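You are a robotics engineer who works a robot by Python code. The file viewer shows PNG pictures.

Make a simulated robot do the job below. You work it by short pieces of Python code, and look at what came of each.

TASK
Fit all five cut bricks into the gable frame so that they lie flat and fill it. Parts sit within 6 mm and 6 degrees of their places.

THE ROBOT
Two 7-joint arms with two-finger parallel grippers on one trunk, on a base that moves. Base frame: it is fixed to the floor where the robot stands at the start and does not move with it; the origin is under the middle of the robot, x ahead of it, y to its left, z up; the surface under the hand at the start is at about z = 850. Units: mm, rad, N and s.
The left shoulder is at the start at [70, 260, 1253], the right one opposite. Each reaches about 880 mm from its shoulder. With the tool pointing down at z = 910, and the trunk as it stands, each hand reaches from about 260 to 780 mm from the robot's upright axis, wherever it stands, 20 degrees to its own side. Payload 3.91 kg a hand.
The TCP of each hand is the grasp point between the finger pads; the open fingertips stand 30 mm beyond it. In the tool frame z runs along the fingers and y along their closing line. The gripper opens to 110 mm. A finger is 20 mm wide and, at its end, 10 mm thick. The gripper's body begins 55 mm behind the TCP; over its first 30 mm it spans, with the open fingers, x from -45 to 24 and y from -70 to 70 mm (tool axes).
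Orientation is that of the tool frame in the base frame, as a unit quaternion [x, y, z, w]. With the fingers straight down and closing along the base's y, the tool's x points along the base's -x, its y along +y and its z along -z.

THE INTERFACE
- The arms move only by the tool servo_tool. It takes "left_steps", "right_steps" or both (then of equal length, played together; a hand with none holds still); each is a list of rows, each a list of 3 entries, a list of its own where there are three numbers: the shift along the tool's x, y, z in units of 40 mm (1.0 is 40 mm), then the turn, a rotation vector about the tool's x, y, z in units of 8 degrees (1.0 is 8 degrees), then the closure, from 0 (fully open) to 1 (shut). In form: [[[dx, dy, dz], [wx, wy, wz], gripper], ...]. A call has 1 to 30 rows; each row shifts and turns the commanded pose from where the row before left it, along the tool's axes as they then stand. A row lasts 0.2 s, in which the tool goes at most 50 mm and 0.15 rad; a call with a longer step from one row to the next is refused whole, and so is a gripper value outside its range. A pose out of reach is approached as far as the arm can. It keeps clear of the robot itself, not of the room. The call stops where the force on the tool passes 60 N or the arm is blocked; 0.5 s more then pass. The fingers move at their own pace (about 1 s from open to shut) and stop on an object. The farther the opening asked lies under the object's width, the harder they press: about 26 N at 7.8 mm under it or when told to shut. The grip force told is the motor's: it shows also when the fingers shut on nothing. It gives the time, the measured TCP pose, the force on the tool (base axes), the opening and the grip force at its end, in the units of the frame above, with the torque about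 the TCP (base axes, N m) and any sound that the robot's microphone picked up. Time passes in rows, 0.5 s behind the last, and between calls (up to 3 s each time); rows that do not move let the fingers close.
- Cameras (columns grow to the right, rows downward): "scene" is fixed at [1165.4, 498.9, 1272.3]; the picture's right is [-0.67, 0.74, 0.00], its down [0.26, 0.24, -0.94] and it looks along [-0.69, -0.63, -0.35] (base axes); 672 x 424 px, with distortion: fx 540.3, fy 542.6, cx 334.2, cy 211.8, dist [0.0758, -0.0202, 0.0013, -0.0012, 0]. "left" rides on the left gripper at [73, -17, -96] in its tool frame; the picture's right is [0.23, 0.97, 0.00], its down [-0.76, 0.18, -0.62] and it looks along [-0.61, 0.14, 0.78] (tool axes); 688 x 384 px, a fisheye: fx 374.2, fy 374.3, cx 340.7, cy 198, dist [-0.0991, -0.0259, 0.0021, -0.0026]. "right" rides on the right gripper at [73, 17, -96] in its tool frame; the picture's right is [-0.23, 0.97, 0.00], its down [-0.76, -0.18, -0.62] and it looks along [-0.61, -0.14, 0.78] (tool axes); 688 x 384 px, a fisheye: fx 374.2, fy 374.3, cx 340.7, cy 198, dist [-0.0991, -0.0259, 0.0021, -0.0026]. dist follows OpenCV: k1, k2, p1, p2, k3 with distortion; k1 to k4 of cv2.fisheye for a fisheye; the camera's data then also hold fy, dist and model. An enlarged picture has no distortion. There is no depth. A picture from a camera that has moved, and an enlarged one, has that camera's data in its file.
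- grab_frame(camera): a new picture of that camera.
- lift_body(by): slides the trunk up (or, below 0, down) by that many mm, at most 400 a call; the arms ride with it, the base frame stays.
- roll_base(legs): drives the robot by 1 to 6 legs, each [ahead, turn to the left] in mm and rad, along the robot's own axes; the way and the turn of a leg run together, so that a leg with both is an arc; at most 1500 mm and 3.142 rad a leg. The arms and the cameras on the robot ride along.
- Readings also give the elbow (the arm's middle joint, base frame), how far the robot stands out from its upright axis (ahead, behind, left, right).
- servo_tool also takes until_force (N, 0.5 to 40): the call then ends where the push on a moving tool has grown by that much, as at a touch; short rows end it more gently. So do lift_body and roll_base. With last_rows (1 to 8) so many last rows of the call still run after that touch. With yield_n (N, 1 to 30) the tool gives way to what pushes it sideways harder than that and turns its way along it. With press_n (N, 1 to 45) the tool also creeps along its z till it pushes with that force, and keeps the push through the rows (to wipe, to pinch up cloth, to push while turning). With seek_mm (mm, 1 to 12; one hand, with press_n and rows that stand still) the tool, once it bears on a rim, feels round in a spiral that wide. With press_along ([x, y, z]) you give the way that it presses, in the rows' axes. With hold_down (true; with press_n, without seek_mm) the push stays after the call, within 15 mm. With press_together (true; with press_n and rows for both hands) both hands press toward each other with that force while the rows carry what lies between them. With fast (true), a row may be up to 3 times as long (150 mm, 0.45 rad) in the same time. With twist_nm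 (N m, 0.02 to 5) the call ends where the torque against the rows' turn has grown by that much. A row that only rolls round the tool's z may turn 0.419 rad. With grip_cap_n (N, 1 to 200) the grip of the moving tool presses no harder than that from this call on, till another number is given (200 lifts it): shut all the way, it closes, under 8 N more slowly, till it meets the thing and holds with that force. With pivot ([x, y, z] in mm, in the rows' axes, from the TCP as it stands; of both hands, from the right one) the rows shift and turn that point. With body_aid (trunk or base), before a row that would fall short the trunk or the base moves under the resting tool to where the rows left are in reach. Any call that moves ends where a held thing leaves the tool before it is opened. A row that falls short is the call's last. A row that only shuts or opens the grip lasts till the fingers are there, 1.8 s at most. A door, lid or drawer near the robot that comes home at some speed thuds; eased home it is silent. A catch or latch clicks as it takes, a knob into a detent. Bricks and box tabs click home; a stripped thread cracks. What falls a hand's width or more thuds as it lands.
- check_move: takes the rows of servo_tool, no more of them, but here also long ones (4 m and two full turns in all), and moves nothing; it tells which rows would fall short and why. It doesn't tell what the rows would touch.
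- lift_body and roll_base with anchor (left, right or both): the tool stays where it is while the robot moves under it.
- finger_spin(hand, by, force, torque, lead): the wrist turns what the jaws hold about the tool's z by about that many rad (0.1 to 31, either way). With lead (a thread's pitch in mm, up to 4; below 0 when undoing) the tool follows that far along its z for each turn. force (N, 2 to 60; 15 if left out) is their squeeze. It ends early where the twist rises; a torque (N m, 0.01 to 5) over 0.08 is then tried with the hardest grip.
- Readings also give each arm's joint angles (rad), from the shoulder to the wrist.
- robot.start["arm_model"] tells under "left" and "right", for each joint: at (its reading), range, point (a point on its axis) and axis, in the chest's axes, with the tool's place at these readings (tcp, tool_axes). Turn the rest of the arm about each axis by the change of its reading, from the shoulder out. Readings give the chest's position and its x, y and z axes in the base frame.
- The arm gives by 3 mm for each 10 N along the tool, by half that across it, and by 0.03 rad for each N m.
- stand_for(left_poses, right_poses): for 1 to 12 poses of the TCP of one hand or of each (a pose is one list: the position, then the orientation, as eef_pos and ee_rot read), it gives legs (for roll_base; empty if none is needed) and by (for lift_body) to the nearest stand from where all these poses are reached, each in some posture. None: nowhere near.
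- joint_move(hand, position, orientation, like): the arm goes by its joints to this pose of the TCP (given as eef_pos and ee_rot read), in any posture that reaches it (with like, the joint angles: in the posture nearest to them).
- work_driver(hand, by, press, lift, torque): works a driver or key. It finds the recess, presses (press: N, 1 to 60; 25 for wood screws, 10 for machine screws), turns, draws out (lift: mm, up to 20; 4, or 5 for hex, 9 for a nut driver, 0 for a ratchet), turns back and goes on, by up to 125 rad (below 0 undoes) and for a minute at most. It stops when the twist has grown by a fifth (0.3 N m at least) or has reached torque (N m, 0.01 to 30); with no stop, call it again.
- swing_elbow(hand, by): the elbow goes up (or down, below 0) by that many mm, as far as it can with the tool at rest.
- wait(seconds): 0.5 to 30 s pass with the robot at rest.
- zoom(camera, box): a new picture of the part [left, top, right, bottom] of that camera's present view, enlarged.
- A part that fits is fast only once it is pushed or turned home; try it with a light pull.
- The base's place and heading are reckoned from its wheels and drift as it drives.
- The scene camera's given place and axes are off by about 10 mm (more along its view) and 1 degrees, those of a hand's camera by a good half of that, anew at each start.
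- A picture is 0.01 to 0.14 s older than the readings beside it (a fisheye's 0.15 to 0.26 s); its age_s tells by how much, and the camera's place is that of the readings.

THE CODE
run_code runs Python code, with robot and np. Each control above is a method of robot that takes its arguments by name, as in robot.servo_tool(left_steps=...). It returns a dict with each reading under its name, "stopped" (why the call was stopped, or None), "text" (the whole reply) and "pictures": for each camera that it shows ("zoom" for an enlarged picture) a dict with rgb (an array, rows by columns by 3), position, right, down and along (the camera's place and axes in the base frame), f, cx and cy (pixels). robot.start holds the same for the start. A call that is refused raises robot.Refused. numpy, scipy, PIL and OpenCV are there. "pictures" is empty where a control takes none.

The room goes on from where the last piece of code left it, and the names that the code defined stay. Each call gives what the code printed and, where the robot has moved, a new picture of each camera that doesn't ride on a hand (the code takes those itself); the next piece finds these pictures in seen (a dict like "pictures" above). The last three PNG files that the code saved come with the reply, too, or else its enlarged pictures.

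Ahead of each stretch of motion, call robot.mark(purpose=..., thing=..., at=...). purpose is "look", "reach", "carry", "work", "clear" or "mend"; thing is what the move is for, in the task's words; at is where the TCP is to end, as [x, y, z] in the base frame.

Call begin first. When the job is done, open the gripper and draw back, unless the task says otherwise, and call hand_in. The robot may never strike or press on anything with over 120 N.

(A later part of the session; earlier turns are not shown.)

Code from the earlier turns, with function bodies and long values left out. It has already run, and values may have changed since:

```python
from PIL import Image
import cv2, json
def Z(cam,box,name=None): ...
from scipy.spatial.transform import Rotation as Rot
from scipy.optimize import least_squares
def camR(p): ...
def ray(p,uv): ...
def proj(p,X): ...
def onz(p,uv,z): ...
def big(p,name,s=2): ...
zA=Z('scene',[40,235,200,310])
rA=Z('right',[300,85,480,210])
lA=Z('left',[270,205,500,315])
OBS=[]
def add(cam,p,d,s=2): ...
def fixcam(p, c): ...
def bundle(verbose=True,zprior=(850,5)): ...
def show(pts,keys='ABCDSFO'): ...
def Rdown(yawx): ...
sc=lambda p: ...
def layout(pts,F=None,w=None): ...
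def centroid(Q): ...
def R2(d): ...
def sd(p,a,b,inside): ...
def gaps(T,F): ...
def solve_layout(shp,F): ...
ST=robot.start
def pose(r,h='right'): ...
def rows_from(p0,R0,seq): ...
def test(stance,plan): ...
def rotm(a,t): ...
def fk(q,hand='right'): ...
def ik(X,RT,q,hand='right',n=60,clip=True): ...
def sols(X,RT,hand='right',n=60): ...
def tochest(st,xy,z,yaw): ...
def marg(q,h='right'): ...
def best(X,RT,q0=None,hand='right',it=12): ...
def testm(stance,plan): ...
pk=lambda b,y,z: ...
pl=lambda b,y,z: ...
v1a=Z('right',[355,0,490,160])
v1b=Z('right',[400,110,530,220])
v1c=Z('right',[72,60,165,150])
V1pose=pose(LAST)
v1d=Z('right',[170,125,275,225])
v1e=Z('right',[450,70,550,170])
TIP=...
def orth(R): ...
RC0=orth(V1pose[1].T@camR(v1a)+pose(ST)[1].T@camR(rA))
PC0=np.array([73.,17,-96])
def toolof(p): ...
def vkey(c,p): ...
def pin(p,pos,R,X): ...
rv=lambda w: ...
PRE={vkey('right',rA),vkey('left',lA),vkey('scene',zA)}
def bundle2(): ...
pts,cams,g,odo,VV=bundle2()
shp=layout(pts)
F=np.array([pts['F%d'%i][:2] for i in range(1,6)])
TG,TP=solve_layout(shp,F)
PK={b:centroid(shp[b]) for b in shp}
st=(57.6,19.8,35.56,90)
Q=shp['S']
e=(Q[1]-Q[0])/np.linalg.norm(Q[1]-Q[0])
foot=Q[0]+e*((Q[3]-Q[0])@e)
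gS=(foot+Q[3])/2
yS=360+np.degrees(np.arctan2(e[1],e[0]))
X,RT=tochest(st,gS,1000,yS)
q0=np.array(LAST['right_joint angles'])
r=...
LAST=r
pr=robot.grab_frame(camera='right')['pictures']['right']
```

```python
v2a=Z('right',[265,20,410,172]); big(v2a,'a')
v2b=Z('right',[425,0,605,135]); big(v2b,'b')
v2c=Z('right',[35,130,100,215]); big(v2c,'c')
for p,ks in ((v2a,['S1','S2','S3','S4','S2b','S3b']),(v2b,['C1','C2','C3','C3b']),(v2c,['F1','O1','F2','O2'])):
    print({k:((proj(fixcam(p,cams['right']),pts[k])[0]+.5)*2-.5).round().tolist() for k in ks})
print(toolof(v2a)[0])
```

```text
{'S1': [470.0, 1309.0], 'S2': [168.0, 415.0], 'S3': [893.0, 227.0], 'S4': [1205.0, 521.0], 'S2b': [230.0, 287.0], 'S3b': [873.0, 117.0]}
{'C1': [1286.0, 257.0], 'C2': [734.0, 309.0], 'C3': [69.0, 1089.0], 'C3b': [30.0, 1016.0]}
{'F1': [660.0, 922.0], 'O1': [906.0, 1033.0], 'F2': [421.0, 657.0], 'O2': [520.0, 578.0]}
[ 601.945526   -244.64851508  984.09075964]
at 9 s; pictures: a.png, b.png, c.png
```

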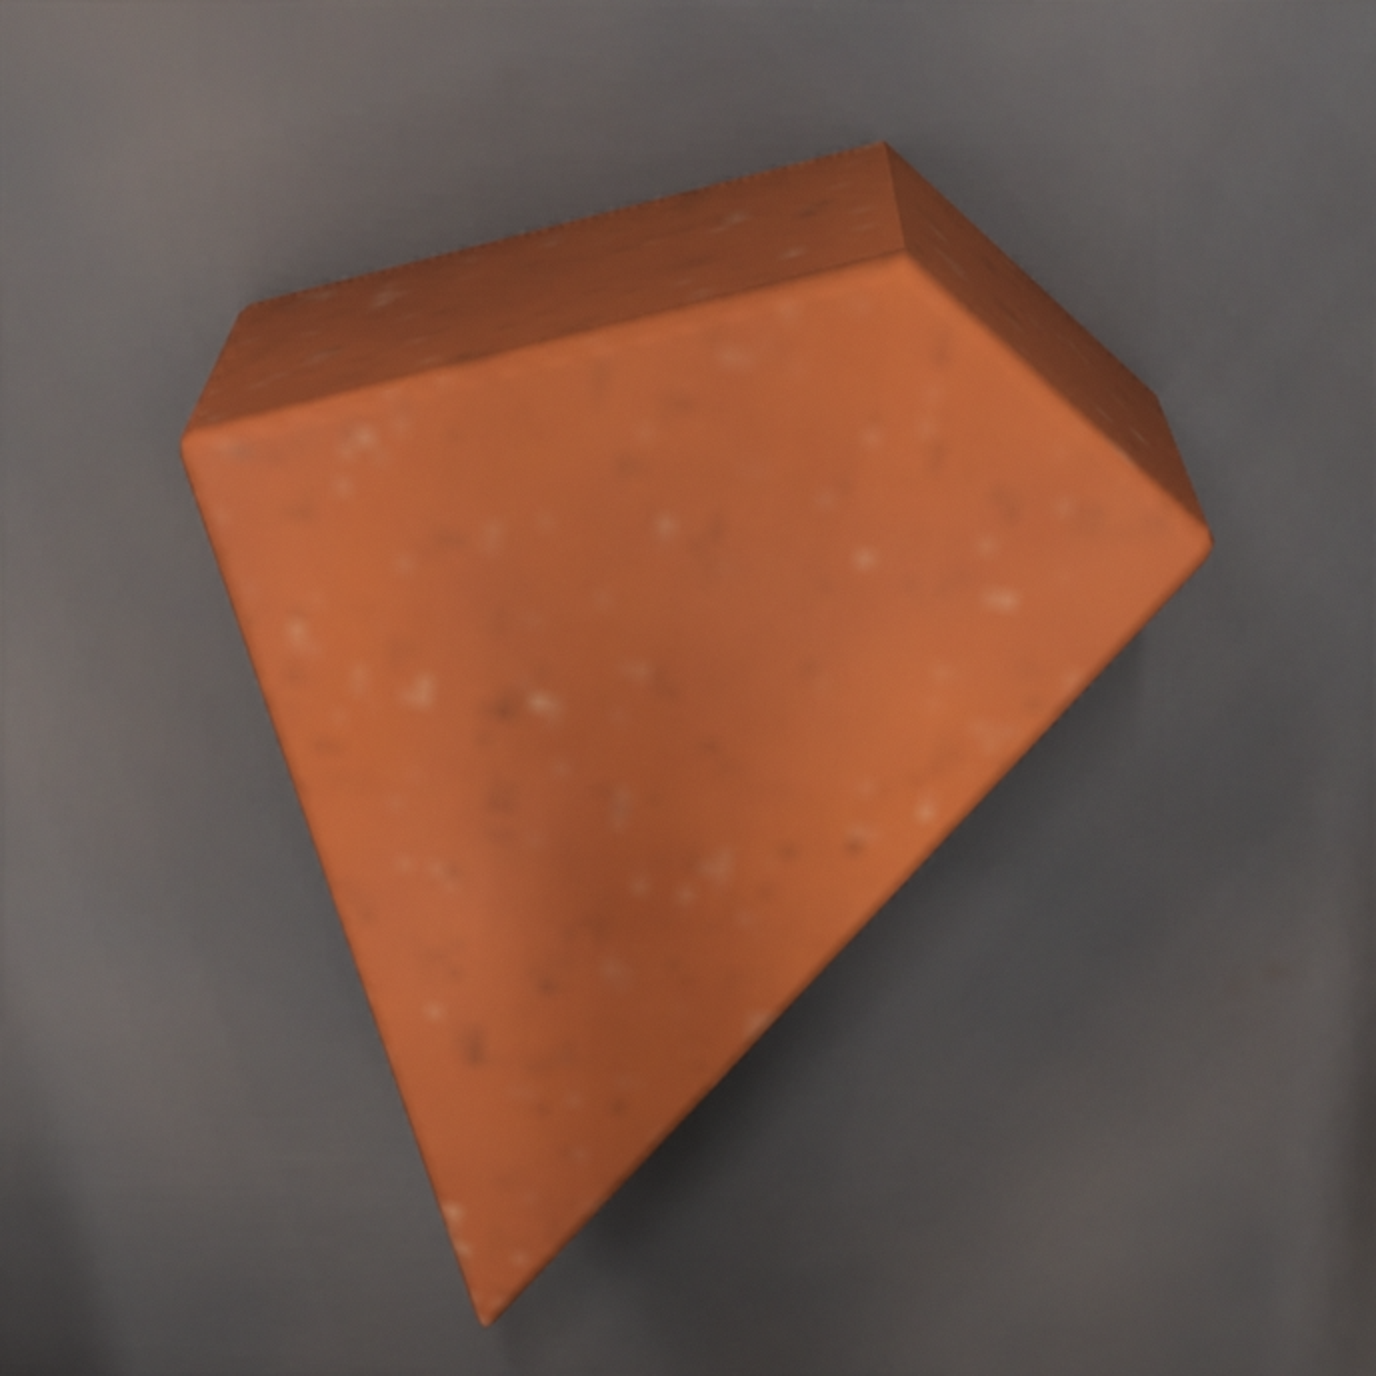

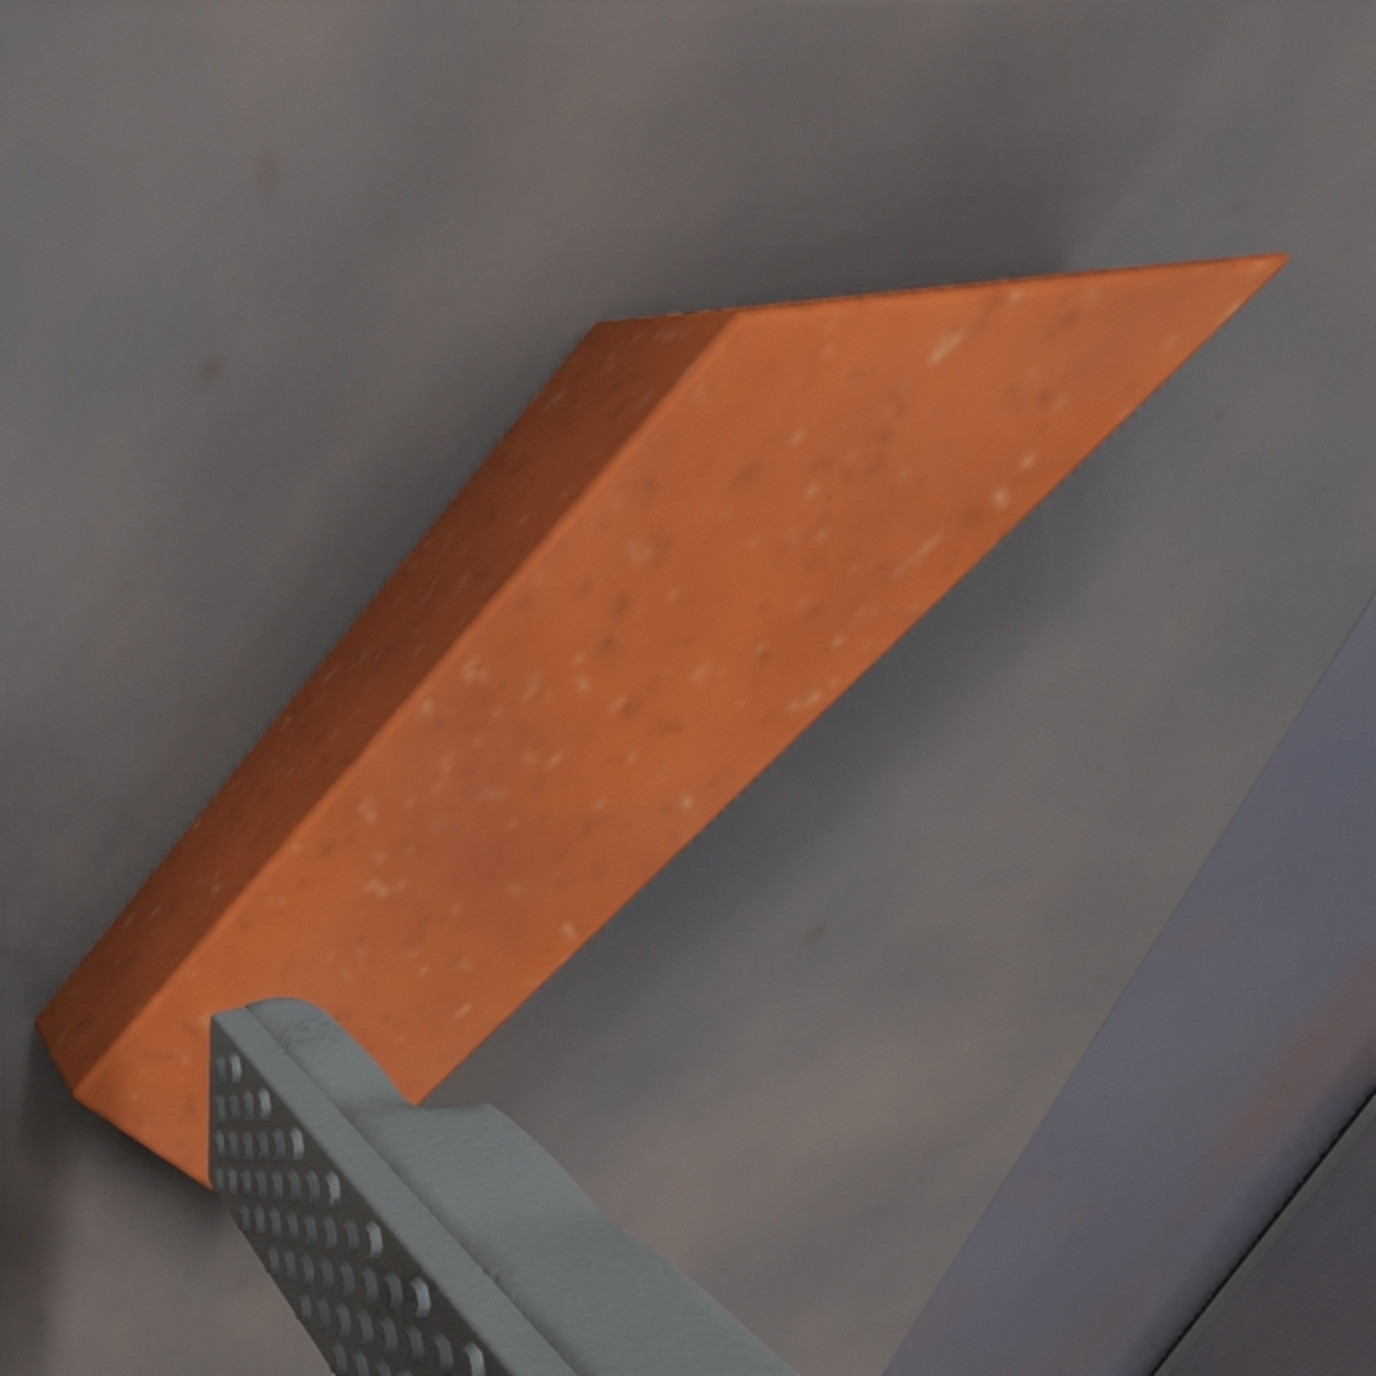

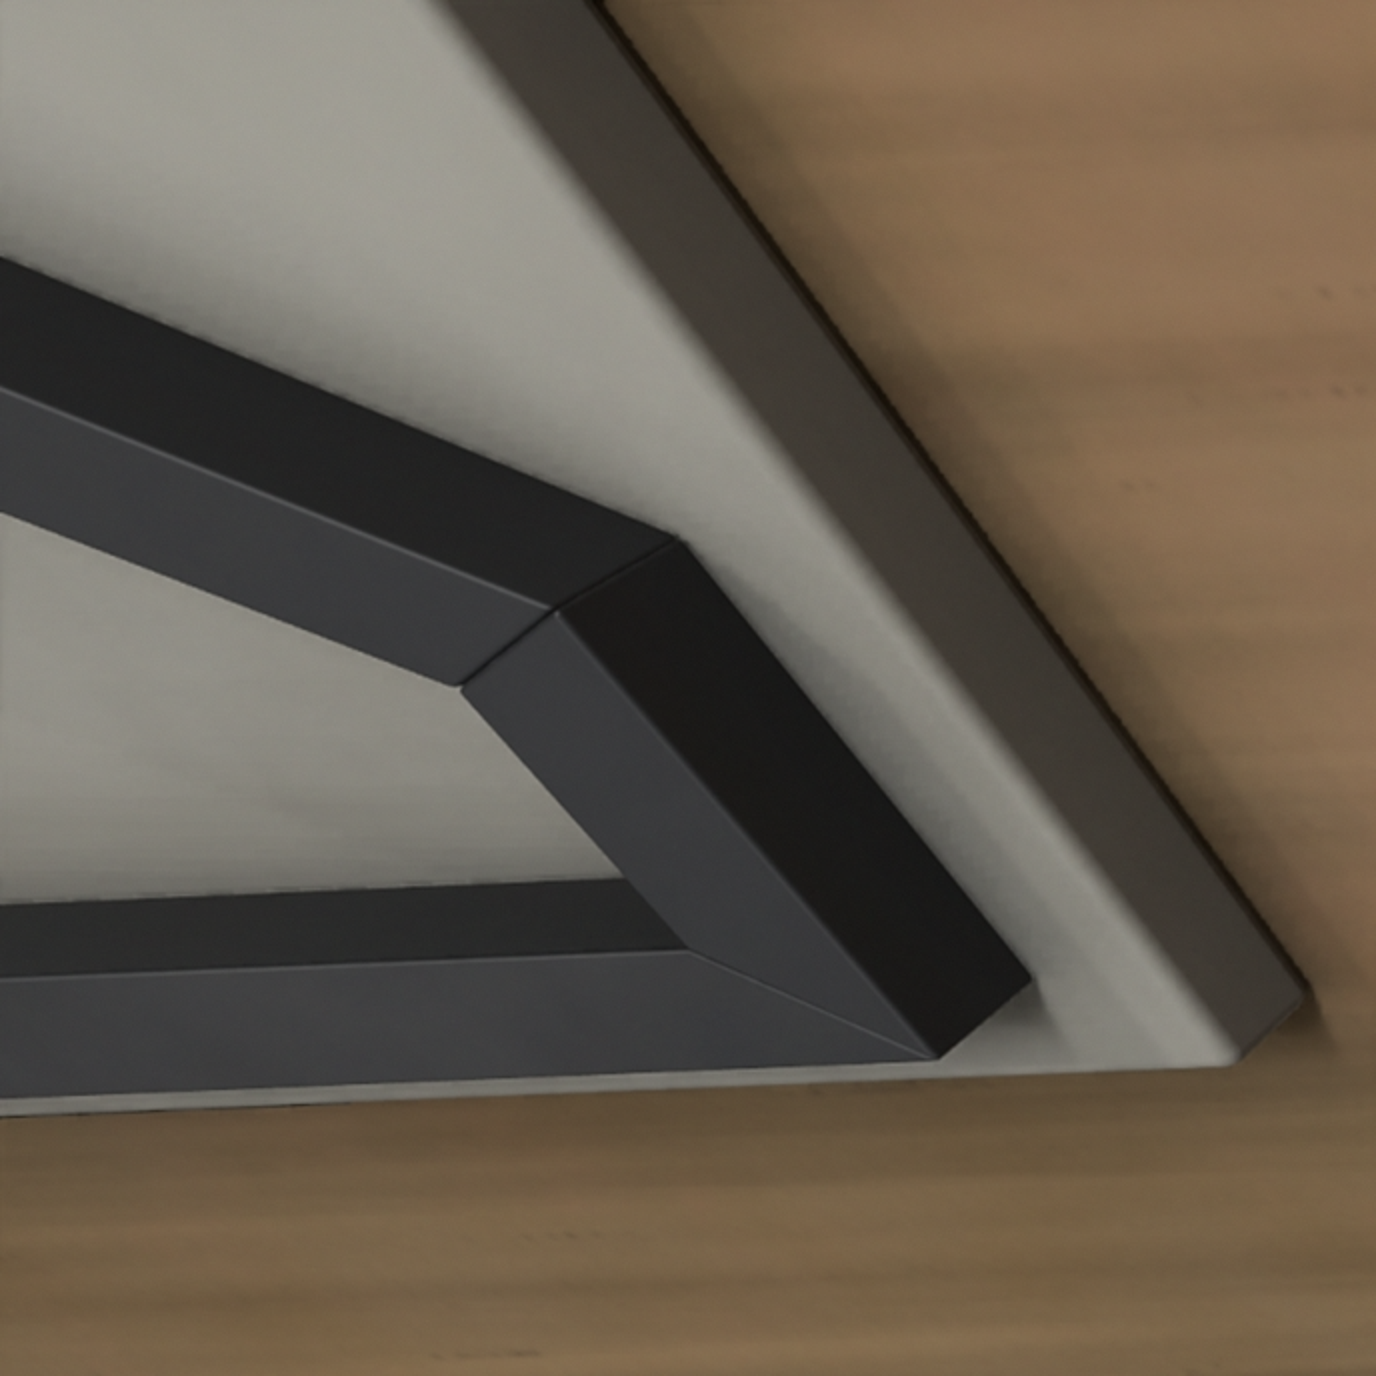

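```python
add('right',v2a,dict(S1=(484,1330),S2=(178,437),S3=(905,248),S4=(1218,543),S2b=(242,307),S3b=(884,141),S4b=(1157,397)))
add('right',v2b,dict(C1=(1292,253),C2=(736,313),C3=(73,1096),C3b=(34,1024),C2b=(594,324)))
add('right',v2c,dict(F1=(690,949),O1=(937,1059),F2=(458,687),O2=(554,610),O2b=(678,536),O1b=(1033,979)))
pts,cams,g,odo,VV=bundle2(); show(pts)
print('cam in tool',PC0+RC0@cams['right'][:3])
```

```text
rms 0.7303438971654636 [('right', 'C1b', array([0.3, 2.7])), ('scene', 'G1', array([ 0.1, -4.8])), ('right', 'F4', array([ 3.7, -1.9]))]
tips px [-1.  -1.   4.3  4.2 -1.6 -4.9 -0.9  4.3]
zt,tp,h,zb,hf,ax,ay,az [848.24   12.088  30.683 862.088  13.494  -0.084   0.007 893.894] odo [-1.7482 -1.8875 -0.0054]
scene [ 2.9 -2.8 -1.6] [-0.16 -0.22 -0.11]
left [-5.4 -5.7 -5. ] [ 0.37 -0.67  0.25]
right [-0.3  6.3 -2.1] [ 0.31 -0.23  0.02]
[ 240.6   26.1 1195.8] [-0.2 -0.2 -0.1] [-0.02  0.02 -0.03]
[ 340.  -311.6 1295. ] [0.1 0.1 0.3] [ 0.04 -0.02  0.  ]
[ 517.1  -36.9 1295. ] [-0.2 -0.1 -0.2] [-0.02  0.01  0.13]
[ 675.5 -259.  1080.1] [ 0.3  0.2 -0.1] [ 0.02 -0.04 -0.21]
A [[893.0, -359.3, 878.6], [821.7, -361.2, 884.6], [733.6, -248.2, 892.8], [778.4, -212.9, 889.3]] 
  len [ 71.6 143.4  57.2 186.2] dir [-178.5  127.9   38.2  -52. ] ang [ 53.3 126.6  90.1  90. ] area -9411
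B [[901.4, -12.2, 878.9], [845.3, -30.2, 878.9], [821.5, -99.0, 878.9], [866.4, -114.6, 878.9]] 
  len [ 58.9  72.8  47.5 108.2] dir [-162.2 -109.1  -19.2   71.1] ang [ 53.3 126.9  90.1  89.7] area 4288
C [[649.5, -433.5, 891.0], [656.6, -374.7, 891.0], [576.4, -298.8, 891.0], [544.2, -332.6, 891.0]] 
  len [ 59.2 110.4  46.6 145.9] dir [  83.2  136.6 -133.6  -43.8] ang [ 53.1 126.6  90.2  90.1] area 6030
D [[495.1, -227.2, 891.0], [453.2, -168.9, 891.0], [482.3, -75.8, 891.0], [536.9, -92.5, 891.0]] 
  len [ 71.8  97.5  57.1 141. ] dir [ 125.7   72.6  -17.1 -107.2] ang [ 53.  126.9  90.3  89.8] area -6827
S [[550.9, -213.8, 891.0], [621.9, -211.5, 891.0], [623.7, -259.6, 891.0], [601.8, -276.9, 891.0]] 
  len [71.  48.1 27.9 81.1] dir [   1.8  -87.9 -141.7  128.9] ang [ 52.9  90.3 126.2  90.6] area -2840
F [[571.2, 51.2, 875.6], [601.6, 46.6, 875.6], [708.6, 151.6, 875.6], [736.6, 338.8, 875.6], [617.5, 358.1, 875.6]] 
  len [ 30.7 149.9 189.2 120.7 310.4] dir [ -8.6  44.5  81.5 170.8 -98.6] ang [ 90.  126.9 143.   90.7  89.4] area 32008
O [[553.8, 38.4, 875.6], [606.9, 30.4, 875.6], [722.6, 144.3, 875.6], [754.3, 351.9, 875.6], [604.8, 375.7, 875.6]] 
  len [ 53.6 162.4 209.9 151.4 341.2] dir [ -8.6  44.5  81.3 170.9 -98.6] ang [ 90.  126.9 143.2  90.4  89.5] area 45145
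cam in tool [  69.54084114   15.91392331 -101.5077338 ]
at 9 s; pictures: none, as the robot has not moved
```

```python
from scipy.interpolate import splprep,splev
def cur():
    p=robot.grab_frame(camera='right')['pictures']['right']
    X,R=toolof(p); X2,R2_=pose(LAST)
    return (X+X2)/2,orth(R+R2_)
def yawof(R): return np.degrees(np.arctan2(R[1,0],R[0,0]))%360
def brief(r):
    X,R=pose(r); print('t',r['clock'],'stop',r['stopped'],'pos',X,'yaw %.2f'%yawof(R),'z',R[:,2].round(3),'F',r['right_force'],'T',r['right_ft_torque'],'w',r['right_grip_width'],'gf',r['right_grasp_force'],'\n   q',r['right_joint angles'],'chest',r['chest position'],[l for l in r['text'].split('\n') if 'sound' in l or 'mean' in l or 'short' in l])
def run(seq,p0,R0,check=False,**kw):
    global LAST
    rows=rows_from(p0,R0,seq)
    if check: print(len(rows),robot.check_move(right_steps=rows)['text']); return
    LAST=robot.servo_tool(right_steps=rows,**kw); brief(LAST); return LAST
def ease(n,a=.3):
    t=(np.arange(n*20)+.5)/(n*20); v=np.minimum(1,np.minimum(t,1-t)/a); s=np.cumsum(v)/v.sum(); return s[19::20]
def line(p0,R0,p1,R1,n,g0,g1=None,a=.3):
    w=Rot.from_matrix(R1@R0.T).as_rotvec(); g1=g0 if g1 is None else g1
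    return [(p0+(np.array(p1)-p0)*s,rv(w*s)@R0,g0+(g1-g0)*s) for s in ease(n,a)]
clo=lambda w:1-w/110
shp=layout(pts); F=np.array([pts['F%d'%i][:2] for i in range(1,6)])
TG,TP=solve_layout(shp,F); PK={b:centroid(shp[b]) for b in shp}
Q=shp['S']; e=(Q[1]-Q[0])/np.linalg.norm(Q[1]-Q[0]); foot=Q[0]+e*((Q[3]-Q[0])@e); gS=(foot+Q[3])/2; yS=360+np.degrees(np.arctan2(e[1],e[0]))
p0,R0=cur(); print(p0,gS,yS)
pg=np.r_[gS,907]; Rg=Rdown(yS)
robot.mark(purpose='reach',thing='smallest cut brick',at=pg.tolist())
seq=line(p0,R0,pg,Rg,6,clo(84))+[(pg,Rg,clo(84)),(pg,Rg,1)]
run(seq,p0,R0)
print(cur()[0])
pr=robot.grab_frame(camera='right')['pictures']['right']; big(pr,'right')
big(Z('scene',[195,190,305,265]),'s')
```

```text
[ 601.472763   -244.37425754  983.99537982] [ 600.75247847 -244.5721826 ] 361.814998422213
t 11.3 stop None pos [ 602.  -243.7  908.8] yaw 1.60 z [ 0.004  0.    -1.   ] F [-0.2, 0.5, 0.3] T [-0.02, 0.0, -0.02] w 64.9 gf 26.4 
   q [1.052, 1.48, -1.703, 1.984, -0.976, -0.29, -0.557] chest [58.8, 18.5, 1340.5] ['left_mean force: [0.15, -0.14, -0.18]', 'right_mean force: [-0.37, 0.11, 0.08]']
[ 601.66388373 -243.45260536  907.58420672]
at 11 s; pictures: scene, right.png, s.png
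```

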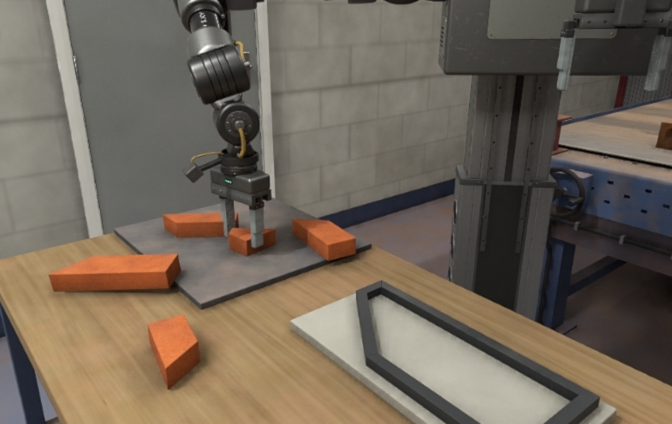

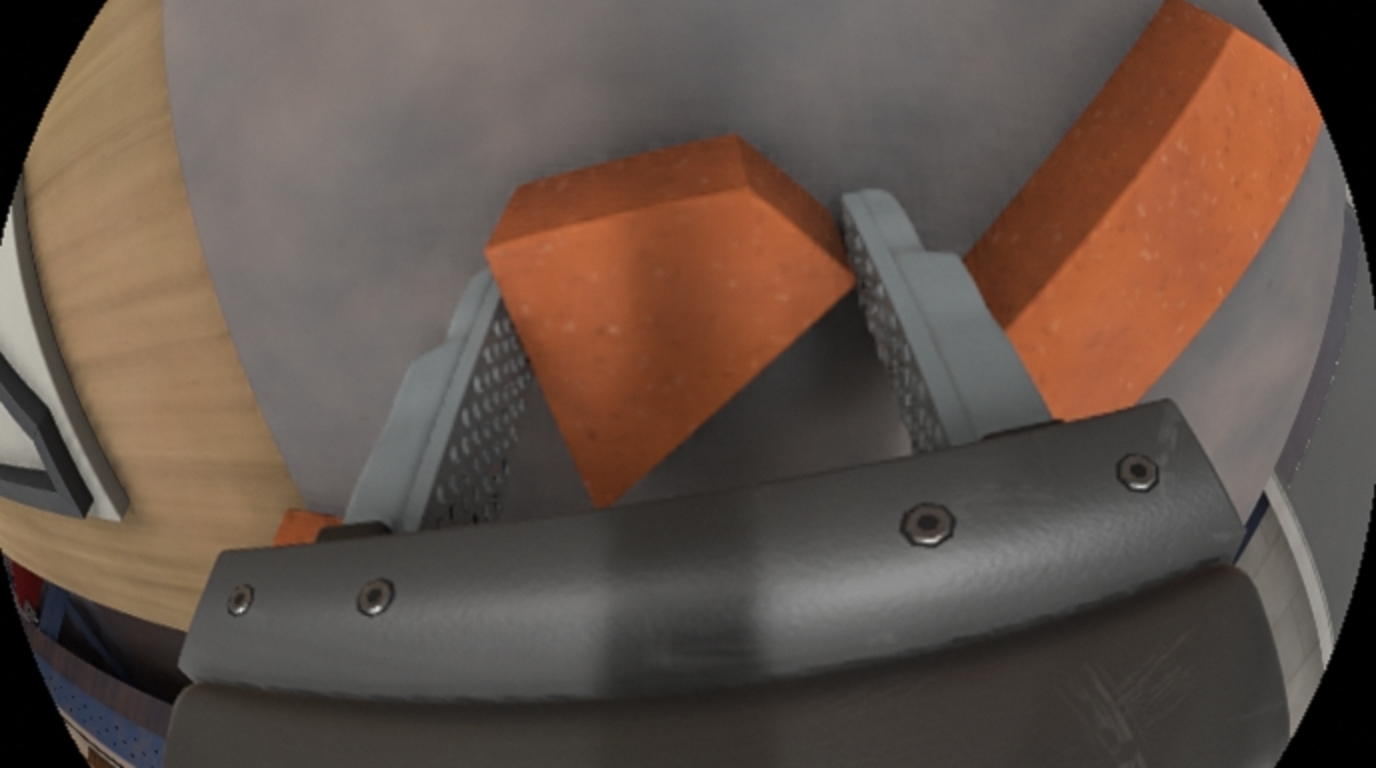

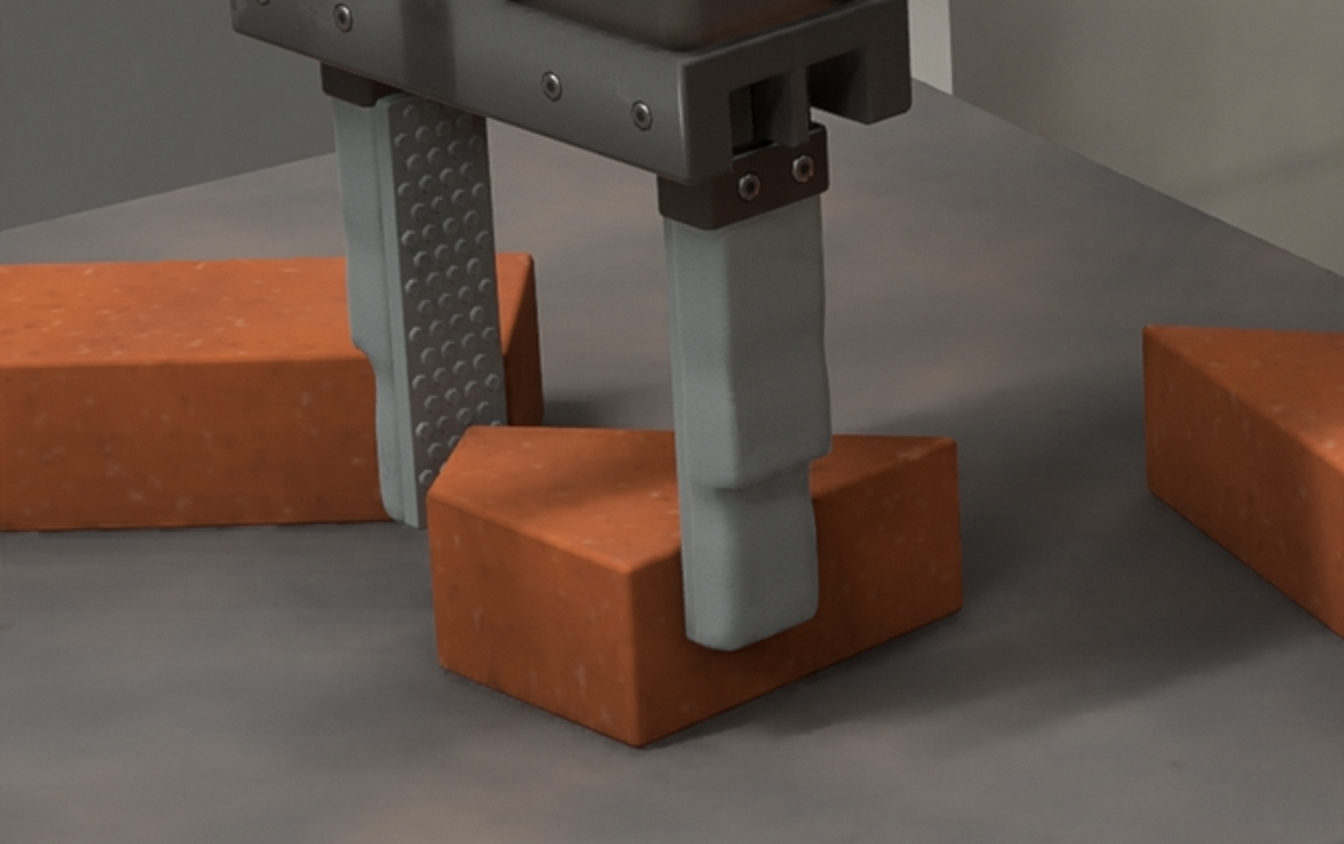

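```python
from scipy.ndimage import map_coordinates,gaussian_filter
H=g[2]; ZB=g[3]; HF=g[4]
PC=PC0+RC0@cams['right'][:3]; RC=RC0@rv(cams['right'][3:])
def T4(p,R): T=np.eye(4);T[:3,:3]=R;T[:3,3]=p;return T
def ap(T,X): return X@T[:3,:3].T+T[:3,3]
TC=T4(PC,RC); inv=np.linalg.inv
# body models: origin at top-face centroid, axes of world at start
SH={b:np.c_[shp[b]-centroid(shp[b]),np.zeros(4)] for b in shp}
def kabsch(A,B):
    R=Rot.align_vectors(B-B.mean(0),A-A.mean(0))[0].as_matrix(); return T4(B.mean(0)-R@A.mean(0),R)
BP={b:kabsch(SH[b],np.array([pts[b+str(i)] for i in range(1,5)])) for b in SH}
def prism(b): return SH[b],SH[b]-[0,0,H]
FI=np.array([pts['F%d'%i] for i in range(1,6)]); FO=np.array([pts['O%d'%i] for i in range(1,6)])
def walls():
    return [(lambda t:(t,t-[0,0,HF]))(np.array([FI[i],FI[(i+1)%5],FO[(i+1)%5],FO[i]])) for i in range(5)]
def planes(t,b):
    c=(t.mean(0)+b.mean(0))/2; out=[]
    fs=[(t[i],t[(i+1)%4],b[i]) for i in range(4)]+[(t[0],t[1],t[2]),(b[0],b[1],b[2])]
    for a,b_,c_ in fs:
        n=np.cross(b_-a,c_-a); n/=np.linalg.norm(n); n*=np.sign(n@(a-c)); out.append(np.r_[n,-n@a])
    return np.array(out)
def hidden(o,X,PL,grow=0):
    a=PL[:,:3]@o+PL[:,3]-grow; d=(X-o)@PL[:,:3].T
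    with np.errstate(all='ignore'): t=-a/d
    t0=np.where(d<0,t,0).max(1); t1=np.where(d>0,t,1).min(1).clip(None,1)
    return t0<t1
def box(x0,x1,y0,y1,z0,z1):
    t=np.array([[x0,y0,z0],[x1,y0,z0],[x1,y1,z0],[x0,y1,z0]],float); return t,t+[0,0,z1-z0]
def gripboxes(w): return [box(-11.5,11.5,w/2-1.5,w/2+13,0,31.5),box(-11.5,11.5,-w/2-13,-w/2+1.5,0,31.5),box(-12.5,12.5,w/2-1.5,w/2+17,-56,3),box(-12.5,12.5,-w/2-17,-w/2+1.5,-56,3),box(-45,26,-72,72,-200,-54.5)]
def samples(o,t,b,which=range(4),vert=True,step=2.5):
    PL=planes(t,b); vis=PL[:,:3]@o+PL[:,3]; E=[]
    for i in which:
        j=(i+1)%4; dist=np.linalg.norm(o-(t[i]+t[j])/2)
        if vis[i]<0 or vis[i]/dist>.12: E.append((t[i],t[j],i))
        if vis[i]/dist>.12: E.append((b[i],b[j],4+i))
        if vert and vis[i]*vis[i-1]<0: E.append((t[i],b[i],8+i))
    X=[];D=[];I=[]
    for a,c,k in E:
        L=np.linalg.norm(c-a)
        for s in np.arange(3,L-3,step): X.append(a+(c-a)*s/L);D.append((c-a)/L);I.append(k)
    return np.array(X).reshape(-1,3),np.array(D).reshape(-1,3),np.array(I)
def prep(p):
    if 'sm' not in p:
        im=np.sqrt(p['rgb'].astype(float)/255)*255; p['sm']=[gaussian_filter(im[...,k],1.0) for k in range(3)]
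    return p['sm']
def find(p,Tc,X,D,rmm):
    c=ap(inv(Tc),X); ok=c[:,2]>20
    uv=pin(p,Tc[:3,3],Tc[:3,:3],X); t=pin(p,Tc[:3,3],Tc[:3,:3],X+D*.5)-uv; t/=np.linalg.norm(t,axis=1,keepdims=True)+1e-9; n=np.c_[-t[:,1],t[:,0]]
    hh,ww=p['rgb'].shape[:2]; ok&=(uv[:,0]>8)&(uv[:,0]<ww-8)&(uv[:,1]>8)&(uv[:,1]<hh-8)
    idx=np.where(ok)[0]
    if not len(idx): return idx,np.zeros((0,2)),np.zeros((0,2)),np.zeros(0)
    uv,n,t=uv[idx],n[idx],t[idx]; sc_=p['f']/c[idx,2]; rp=np.maximum(rmm*sc_,2.5); M=rp.max()
    s=np.arange(-M-1,M+1.01,.5); G=0
    for ch in prep(p):
        pr_=0
        for o in (-3,0,3):
            q=uv[:,None]+n[:,None]*s[None,:,None]+t[:,None]*o
            pr_=pr_+map_coordinates(ch,[q[...,1],q[...,0]],order=1,mode='nearest')/3
        G=G+(np.gradient(pr_,axis=1)*2)**2
    G=gaussian_filter(np.sqrt(G),(0,1)); Gm=np.where(np.abs(s)[None]<=rp[:,None],G,0); k=Gm.argmax(1).clip(1,len(s)-2); a=np.arange(len(k))
    y0,y1,y2=G[a,k-1],G[a,k],G[a,k+1]; good=(y1>3.5)&(y1>=y0)&(y1>=y2)
    off=s[k]+.25*(y0-y2)/(y0-2*y1+y2-1e-9)
    return idx[good],(uv+n*off[:,None])[good],n[good],sc_[good]
def scene_obs(pics,Tc,poses,use,Tt,w,rmm):
    o=Tc[:3,3]; obs=[]
    solids={b:[tuple(ap(poses[b],v) for v in prism(b))] for b in poses}; solids['F']=walls()
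    PLs=[(b,planes(*s)) for b in solids for s in solids[b]]+[('G',planes(ap(Tt,t),ap(Tt,b))) for t,b in gripboxes(w)]
    for b in use:
        for si,s in enumerate(solids[b]):
            X,D,I=samples(o,*s,which=(0,2),vert=False) if b=='F' else samples(o,*s)
            if not len(X): continue
            v=np.ones(len(X),bool)
            for ob,PL in PLs: v&=~hidden(o,X,PL,-.1 if ob==b else .6)
            X,D,I=X[v],D[v],I[v]
            if not len(X): continue
            for p in pics:
                i,uv,n,sc_=find(p,Tc,X,D,rmm)
                if len(i): obs.append((b,p,X[i] if b=='F' else ap(inv(poses[b]),X[i]),uv,n,sc_,I[i]+100*si))
    return obs
def dT(T,x): return T4(T[:3,3]+x[:3],rv(x[3:])@T[:3,:3])
def fit(pics,Tt,w,poses,use,held=None,planar=(),radii=(4,2.5,1.5,1,.8),Tc=None,freecam=True,verbose=True):
    poses=dict(poses); hand=Tc is None; Tc=Tt@TC if hand else Tc; Tc0=Tc.copy(); Th0=poses[held].copy() if held else None
    for rmm in radii:
        obs=scene_obs(pics,Tc,poses,use,Tc@inv(TC) if hand else Tt,w,rmm)
        def un(x):
            P_=dict(poses); k=6
            if held: P_[held]=dT(poses[held],x[6:12]); k=12
            for b in planar: P_[b]=dT(poses[b],np.array([x[k],x[k+1],0,0,0,x[k+2]])); k+=3
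            return dT(Tc,x[:6]),P_
        def res(x):
            T,P_=un(x); r=[]
            for b,p,X,uv,n,sc_,I in obs:
                r.append(((pin(p,T[:3,3],T[:3,:3],X if b=='F' else ap(P_[b],X))-uv)*n).sum(1)/sc_/.5)
            k=1 if freecam else 1000
            r.append(k*(T[:3,3]-Tc0[:3,3])/2); r.append(k*cv2.Rodrigues(T[:3,:3]@Tc0[:3,:3].T)[0].ravel()/.004)
            if held: r.append((P_[held][:3,3]-Th0[:3,3])/4); r.append(cv2.Rodrigues(P_[held][:3,:3]@Th0[:3,:3].T)[0].ravel()/.03)
            r.append(x*1e-2)
            return np.concatenate(r)
        s=least_squares(res,np.zeros(6+6*bool(held)+3*len(planar)),loss='soft_l1' if rmm>1.4 else 'cauchy',f_scale=.5,x_scale='jac')
        Tc,poses=un(s.x)
    if verbose:
        k=0; st_={}
        for b,p,X,*_ in obs: st_.setdefault(b,[]).extend(s.fun[k:k+len(X)]*.5); k+=len(X)
        print('fit',{b:(len(v),round(float(np.median(np.abs(v))),2)) for b,v in st_.items()},'cam shift',(Tc[:3,3]-Tc0[:3,3]).round(1),np.degrees(cv2.Rodrigues(Tc[:3,:3]@Tc0[:3,:3].T)[0].ravel()).round(2))
    return Tc,poses,obs
def draw(pics,Tc,poses,obs,name,extra=()):
    ims=[]
    for p in pics:
        im=np.ascontiguousarray(p['rgb']).copy()
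        for b,q,X,uv,n,sc_,I in obs:
            if q is not p: continue
            for u in pin(p,Tc[:3,3],Tc[:3,:3],X if b=='F' else ap(poses[b],X)): cv2.circle(im,tuple(int(round(a*16)) for a in u),20,(0,255,0),-1,cv2.LINE_AA,4)
        ims.append(im)
    Image.fromarray(np.hstack(ims)).save(name+'.png')
def handpics(): return [Z('right',b) for b in ([70,40,290,260],[215,10,465,260],[400,30,620,220])]
def curT(): return T4(*cur())
def eul(R): return np.degrees(cv2.Rodrigues(R)[0].ravel()).round(2)
pics=handpics(); Tt=curT()
Tc,P_,obs=fit(pics,Tt,65,BP,'SCDF',held='S')
Tv=Tc@inv(TC); print('tool',Tv[:3,3].round(1),yawof(Tv[:3,:3]),Tv[:3,2].round(4))
print('S',(P_['S'][:3,3]-BP['S'][:3,3]).round(2),eul(P_['S'][:3,:3]))
INH=inv(Tv)@P_['S']; print('in hand',ap(INH,SH['S']).round(1))
draw(pics,Tc,P_,obs,'o')
```

```text
fit {'S': (136, 0.04), 'C': (94, 0.05), 'D': (4, 0.07)} cam shift [-0.1 -3.2 -0.5] [ 0.64 -0.41  0.28]
tool [ 602.3 -245.9  906.8] 1.783746303439831 [ 0.0107  0.0117 -0.9999]
S [ 0.28 -1.18  0.44] [ 0.37 -0.03  0.08]
in hand [[-50.3 -32.3  15. ]
 [ 20.7 -32.4  15.8]
 [ 21.   15.7  15.5]
 [ -1.3  32.3  15.2]]
at 11 s; pictures: none, as the robot has not moved
```

```python
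def fit(pics,Tt,w,poses,use,held=None,planar=(),radii=(4,2.5,1.5,1,.8),Tc=None,freecam=True,verbose=True):
    poses=dict(poses); hand=Tc is None; Tc=Tt@TC if hand else Tc; Tc0=Tc.copy(); Th0=poses[held].copy() if held else None
    for rmm in radii:
        obs=scene_obs(pics,Tc,poses,use,Tc@inv(TC) if hand else Tt,w,rmm)
        def un(x):
            P_=dict(poses); k=6
            if held: P_[held]=dT(poses[held],x[6:12]); k=12
            for b in planar: P_[b]=dT(poses[b],np.array([x[k],x[k+1],0,0,0,x[k+2]])); k+=3
            return dT(Tc,x[:6]),P_
        def raw(x):
            T,P_=un(x)
            return np.concatenate([((pin(p,T[:3,3],T[:3,:3],X if b=='F' else ap(P_[b],X))-uv)*n).sum(1)/sc_ for b,p,X,uv,n,sc_,I in obs])
        def res(x):
            T,P_=un(x); r=[raw(x)*W/.5]; k=1 if freecam else 1000
            r.append(k*(T[:3,3]-Tc0[:3,3])/1.5); r.append(k*cv2.Rodrigues(T[:3,:3]@Tc0[:3,:3].T)[0].ravel()/.003 if 0 else k*Rot.from_matrix(T[:3,:3]@Tc0[:3,:3].T).as_rotvec()/.003)
            if held: r.append((P_[held][:3,3]-Th0[:3,3])/4); r.append(Rot.from_matrix(P_[held][:3,:3]@Th0[:3,:3].T).as_rotvec()/.03)
            r.append(x*1e-2)
            return np.concatenate(r)
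        x=np.zeros(6+6*bool(held)+3*len(planar))
        for cs in (rmm,rmm/3,max(rmm/6,.2)):
            W=1/np.sqrt(1+(raw(x)/cs)**2); x=least_squares(res,x,x_scale='jac',max_nfev=6).x
        rr=raw(x); Tc,poses=un(x)
    if verbose:
        k=0; st_={}
        for b,p,X,*_ in obs: st_.setdefault(b,[]).extend(rr[k:k+len(X)]); k+=len(X)
        print('fit',{b:(len(v),round(float(np.median(np.abs(v))),2)) for b,v in st_.items()},'cam shift',(Tc[:3,3]-Tc0[:3,3]).round(1),eul(Tc[:3,:3]@Tc0[:3,:3].T))
    return Tc,poses,obs
def draw(pics,Tc,poses,obs,name):
    ims=[]
    for p in pics[:4]:
        im=np.ascontiguousarray(p['rgb']).copy()
        for b,q,X,uv,n,sc_,I in obs:
            if q is not p: continue
            for u in pin(p,Tc[:3,3],Tc[:3,:3],X if b=='F' else ap(poses[b],X)): cv2.circle(im,tuple(int(round(a*16)) for a in u),18,(0,255,0),-1,cv2.LINE_AA,4)
        ims.append(im)
    while len(ims)<4: ims.append(ims[0]*0)
    Image.fromarray(np.vstack([np.hstack(ims[:2]),np.hstack(ims[2:])]) if len(pics)>2 else np.hstack(ims[:2])).save(name+'.png')
pics.append(Z('right',[25,190,62,262]))
Tc,P_,obs=fit(pics,Tt,65,BP,'SCDF',held='S')
Tv=Tc@inv(TC); print('tool',Tv[:3,3].round(1),yawof(Tv[:3,:3]),Tv[:3,2].round(4))
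print('S',(P_['S'][:3,3]-BP['S'][:3,3]).round(2),eul(P_['S'][:3,:3]))
INH=inv(Tv)@P_['S']; print('in hand',ap(INH,SH['S']).round(1))
draw(pics,Tc,P_,obs,'o')
```

```text
fit {'S': (136, 0.04), 'C': (94, 0.17), 'D': (3, 0.44), 'F': (69, 0.08)} cam shift [-0.5 -0.8 -1.4] [ 0.21 -0.09 -0.08]
tool [ 601.3 -243.7  906.1] 1.4275855674944076 [ 0.0052  0.0042 -1.    ]
S [-0.73  0.89 -0.25] [-0.03  0.28 -0.29]
in hand [[-50.3 -32.3  15. ]
 [ 20.7 -32.4  15.7]
 [ 21.   15.7  15.5]
 [ -1.3  32.4  15.2]]
at 11 s; pictures: o.png
```

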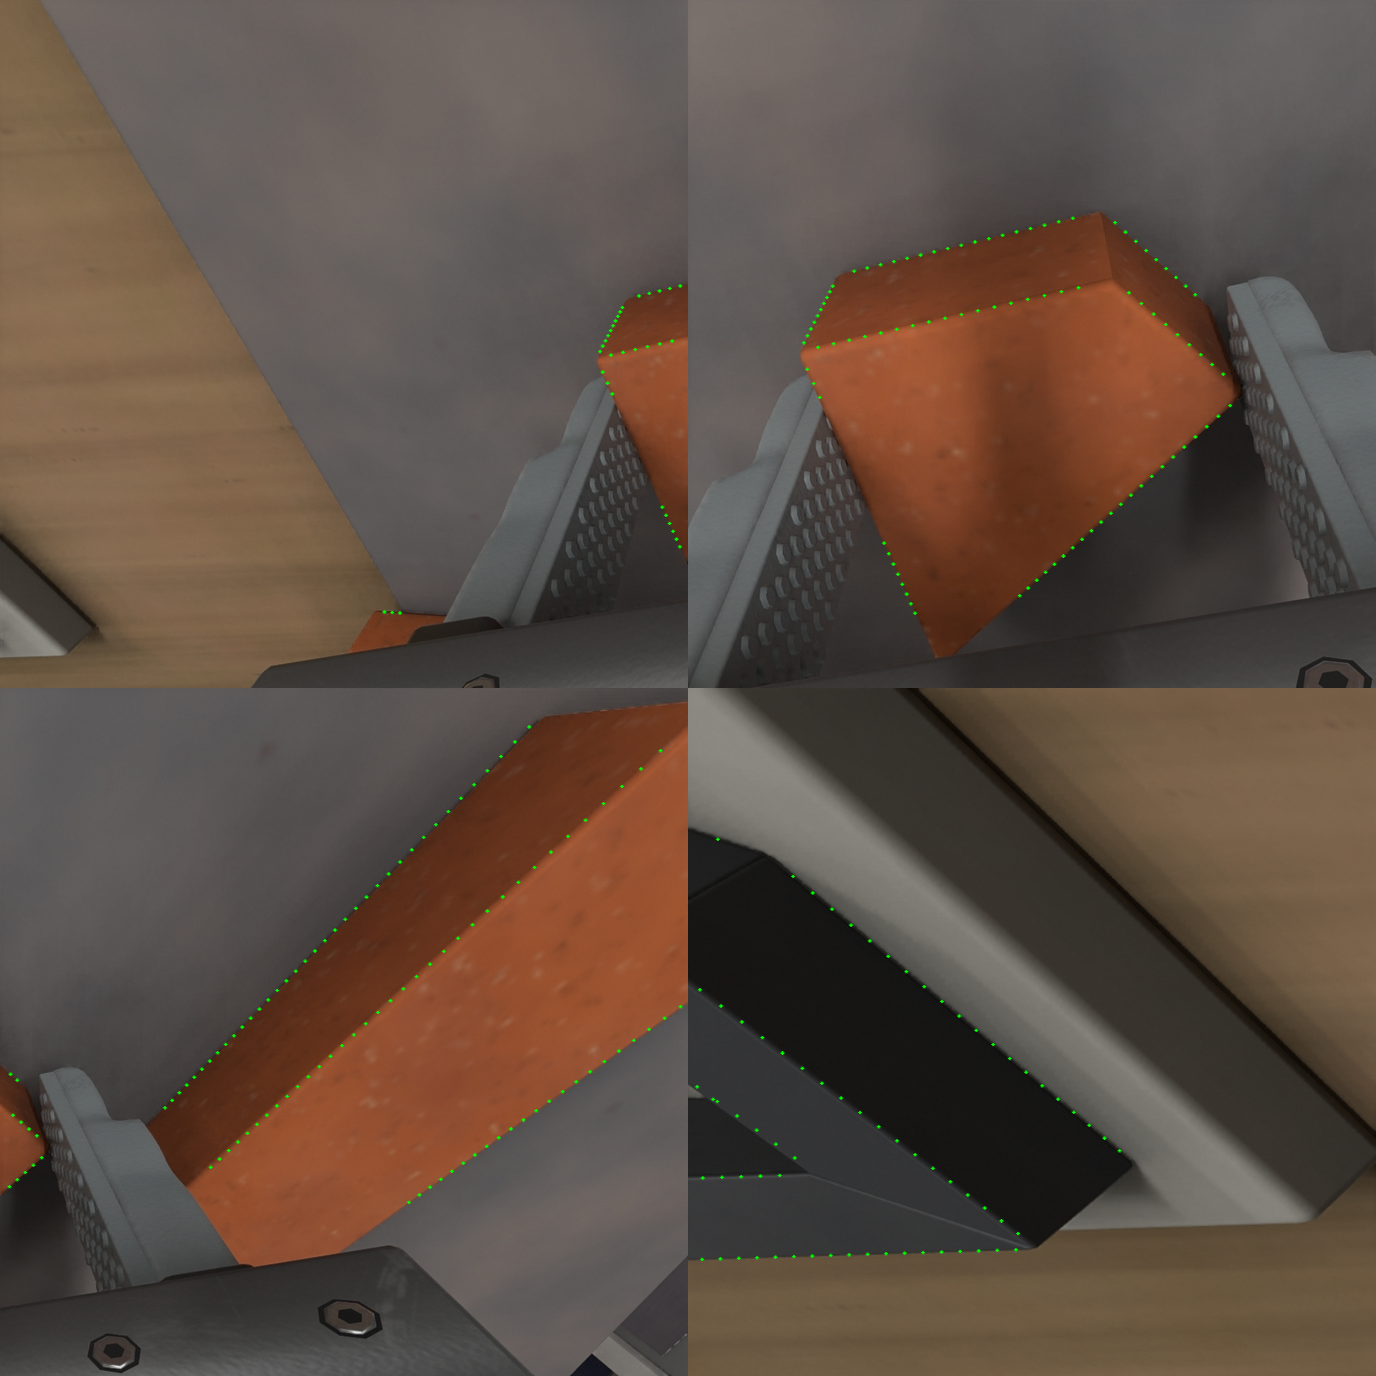

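```python
def ss(t): t=np.clip(t,0,1); return t*t*(3-2*t)
def trap(t,a=.3):
    t=np.clip(t,0,1); v=1/(1-a)
    return np.where(t<a,v*t*t/(2*a),np.where(t>1-a,1-v*(1-t)**2/(2*a),v*(t-a/2)))
def arc(T0,T1,ztop,g0,g1=None,dyaw=None,nup=5,ndn=5,lag0=2,lag1=2,vmax=42):
    p0,p1=T0[:3,3],T1[:3,3]; R0,R1=T0[:3,:3],T1[:3,:3]; g1=g0 if g1 is None else g1
    d=(yawof(R1)-yawof(R0)+180)%360-180
    if dyaw is not None: d+=360*round((dyaw-d)/360)
    Rz=lambda s:rv([0,0,np.radians(d)*s]); w=Rot.from_matrix((Rz(1)@R0).T@R1).as_rotvec()
    a=.3 if abs(d)<120 else .12
    nh=int(np.ceil(max(np.linalg.norm((p1-p0)[:2])/vmax,abs(np.radians(d))/.146,3)/(1-a))); n=nh+lag0+lag1; seq=[]
    for k in range(1,n+1):
        s=float(trap((k-lag0)/nh,.3)); sr=float(trap((k-lag0)/nh,a))
        z=p0[2]+(ztop-p0[2])*ss(k/nup)+(p1[2]-ztop)*ss((k-(n-ndn))/ndn)
        seq.append((np.r_[(p0+(p1-p0)*s)[:2],z],Rz(sr)@R0@rv(w*sr),g0+(g1-g0)*s))
    return seq
def target(b,dxy=(0,0)): return T4(np.r_[TP[b][:2]+dxy,ZB+H],rv([0,0,np.radians(TP[b][2])]))
def up(T,dz): T=T.copy(); T[2,3]+=dz; return T
def level(T): return T4(T[:3,3],Rdown(yawof(T[:3,:3])))
Tp=level(target('S')@inv(INH)); print(Tp[:3,3],yawof(Tp[:3,:3]))
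T0=T4((Tv[:3,3]+Tt[:3,3])/2,Tt[:3,:3])
seq=arc(T0,up(Tp,26),958,1)
run(seq,T0[:3,3],T0[:3,:3],check=True)
robot.mark(purpose='carry',thing='smallest cut brick',at=Tp[:3,3].tolist())
run(seq,T0[:3,3],T0[:3,:3])
def look(held,use,planar=(),boxes=None,name='o'):
    global pics,Tt,Tv,P_,INH,obs,Tc
    pics=[Z('right',b) for b in (boxes or ([90,40,290,260],[215,10,465,260],[400,30,600,220]))]; Tt=curT()
    Pq=dict(BP)
    if held: Pq[held]=Tt@INH
    Tc,P_,obs=fit(pics,Tt,LAST['right_grip_width'],Pq,use,held=held,planar=planar)
    Tv=Tc@inv(TC); print('tool seen',Tv[:3,3].round(1),'yaw %.2f'%yawof(Tv[:3,:3]),Tv[:3,2].round(4),'| read',Tt[:3,3].round(1),'%.2f'%yawof(Tt[:3,:3]))
    if held:
        INH=inv(Tv)@P_[held]; print('in hand',ap(INH,SH[held]).round(1).tolist())
        Tg=target(held); print('brick - target',(P_[held][:3,3]-Tg[:3,3]).round(2),eul(P_[held][:3,:3]@Tg[:3,:3].T))
    for b in planar: print(b,'moved',(P_[b][:3,3]-BP[b][:3,3]).round(2),eul(P_[b][:3,:3]@BP[b][:3,:3].T))
    inside={b:ap(P_[b],SH[b])[:,:2] for b in P_ if np.linalg.norm(P_[b][:2,3]-TP[b][:2])<20}
    print('gaps',{k:round(float(v),1) for k,v in gaps(inside,FI[:,:2]).items()})
    draw(pics,Tc,P_,obs,name)
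look('S','SF')
```

```text
[597.49884988  74.87143175 908.14787506] 314.2443983899885
15 every row is in reach
t 14.7 stop None pos [596.2  74.8 932.5] yaw 314.46 z [-0.002  0.001 -1.   ] F [-0.4, 0.4, -2.1] T [-0.03, -0.02, -0.02] w 64.9 gf 25.7 
   q [1.412, 0.656, -1.855, 1.82, -1.229, -0.211, 0.988] chest [59.3, 18.6, 1340.3] []
fit {'S': (136, 0.04), 'F': (446, 0.08)} cam shift [1.1 0.3 1.3] [ 0.04 -0.05  0.22]
tool seen [596.9  75.1 934.2] yaw 314.64 [-0.0023  0.002  -1.    ] | read [596.   74.9 932.8] 314.42
in hand [[-50.5, -32.2, 15.1], [20.6, -32.5, 15.8], [21.0, 15.7, 15.5], [-1.3, 32.3, 15.2]]
brick - target [-0.9   0.46 26.02] [0.32 0.79 0.5 ]
gaps {'S4-w0': 2.4, 'S3-w0': 2.4, 'S3-w1': 2.6, 'S2-w1': 3.2, 'S1-w4': 0.7, 'S4-w4': 1.4}
at 15 s; pictures: scene, o.png
```

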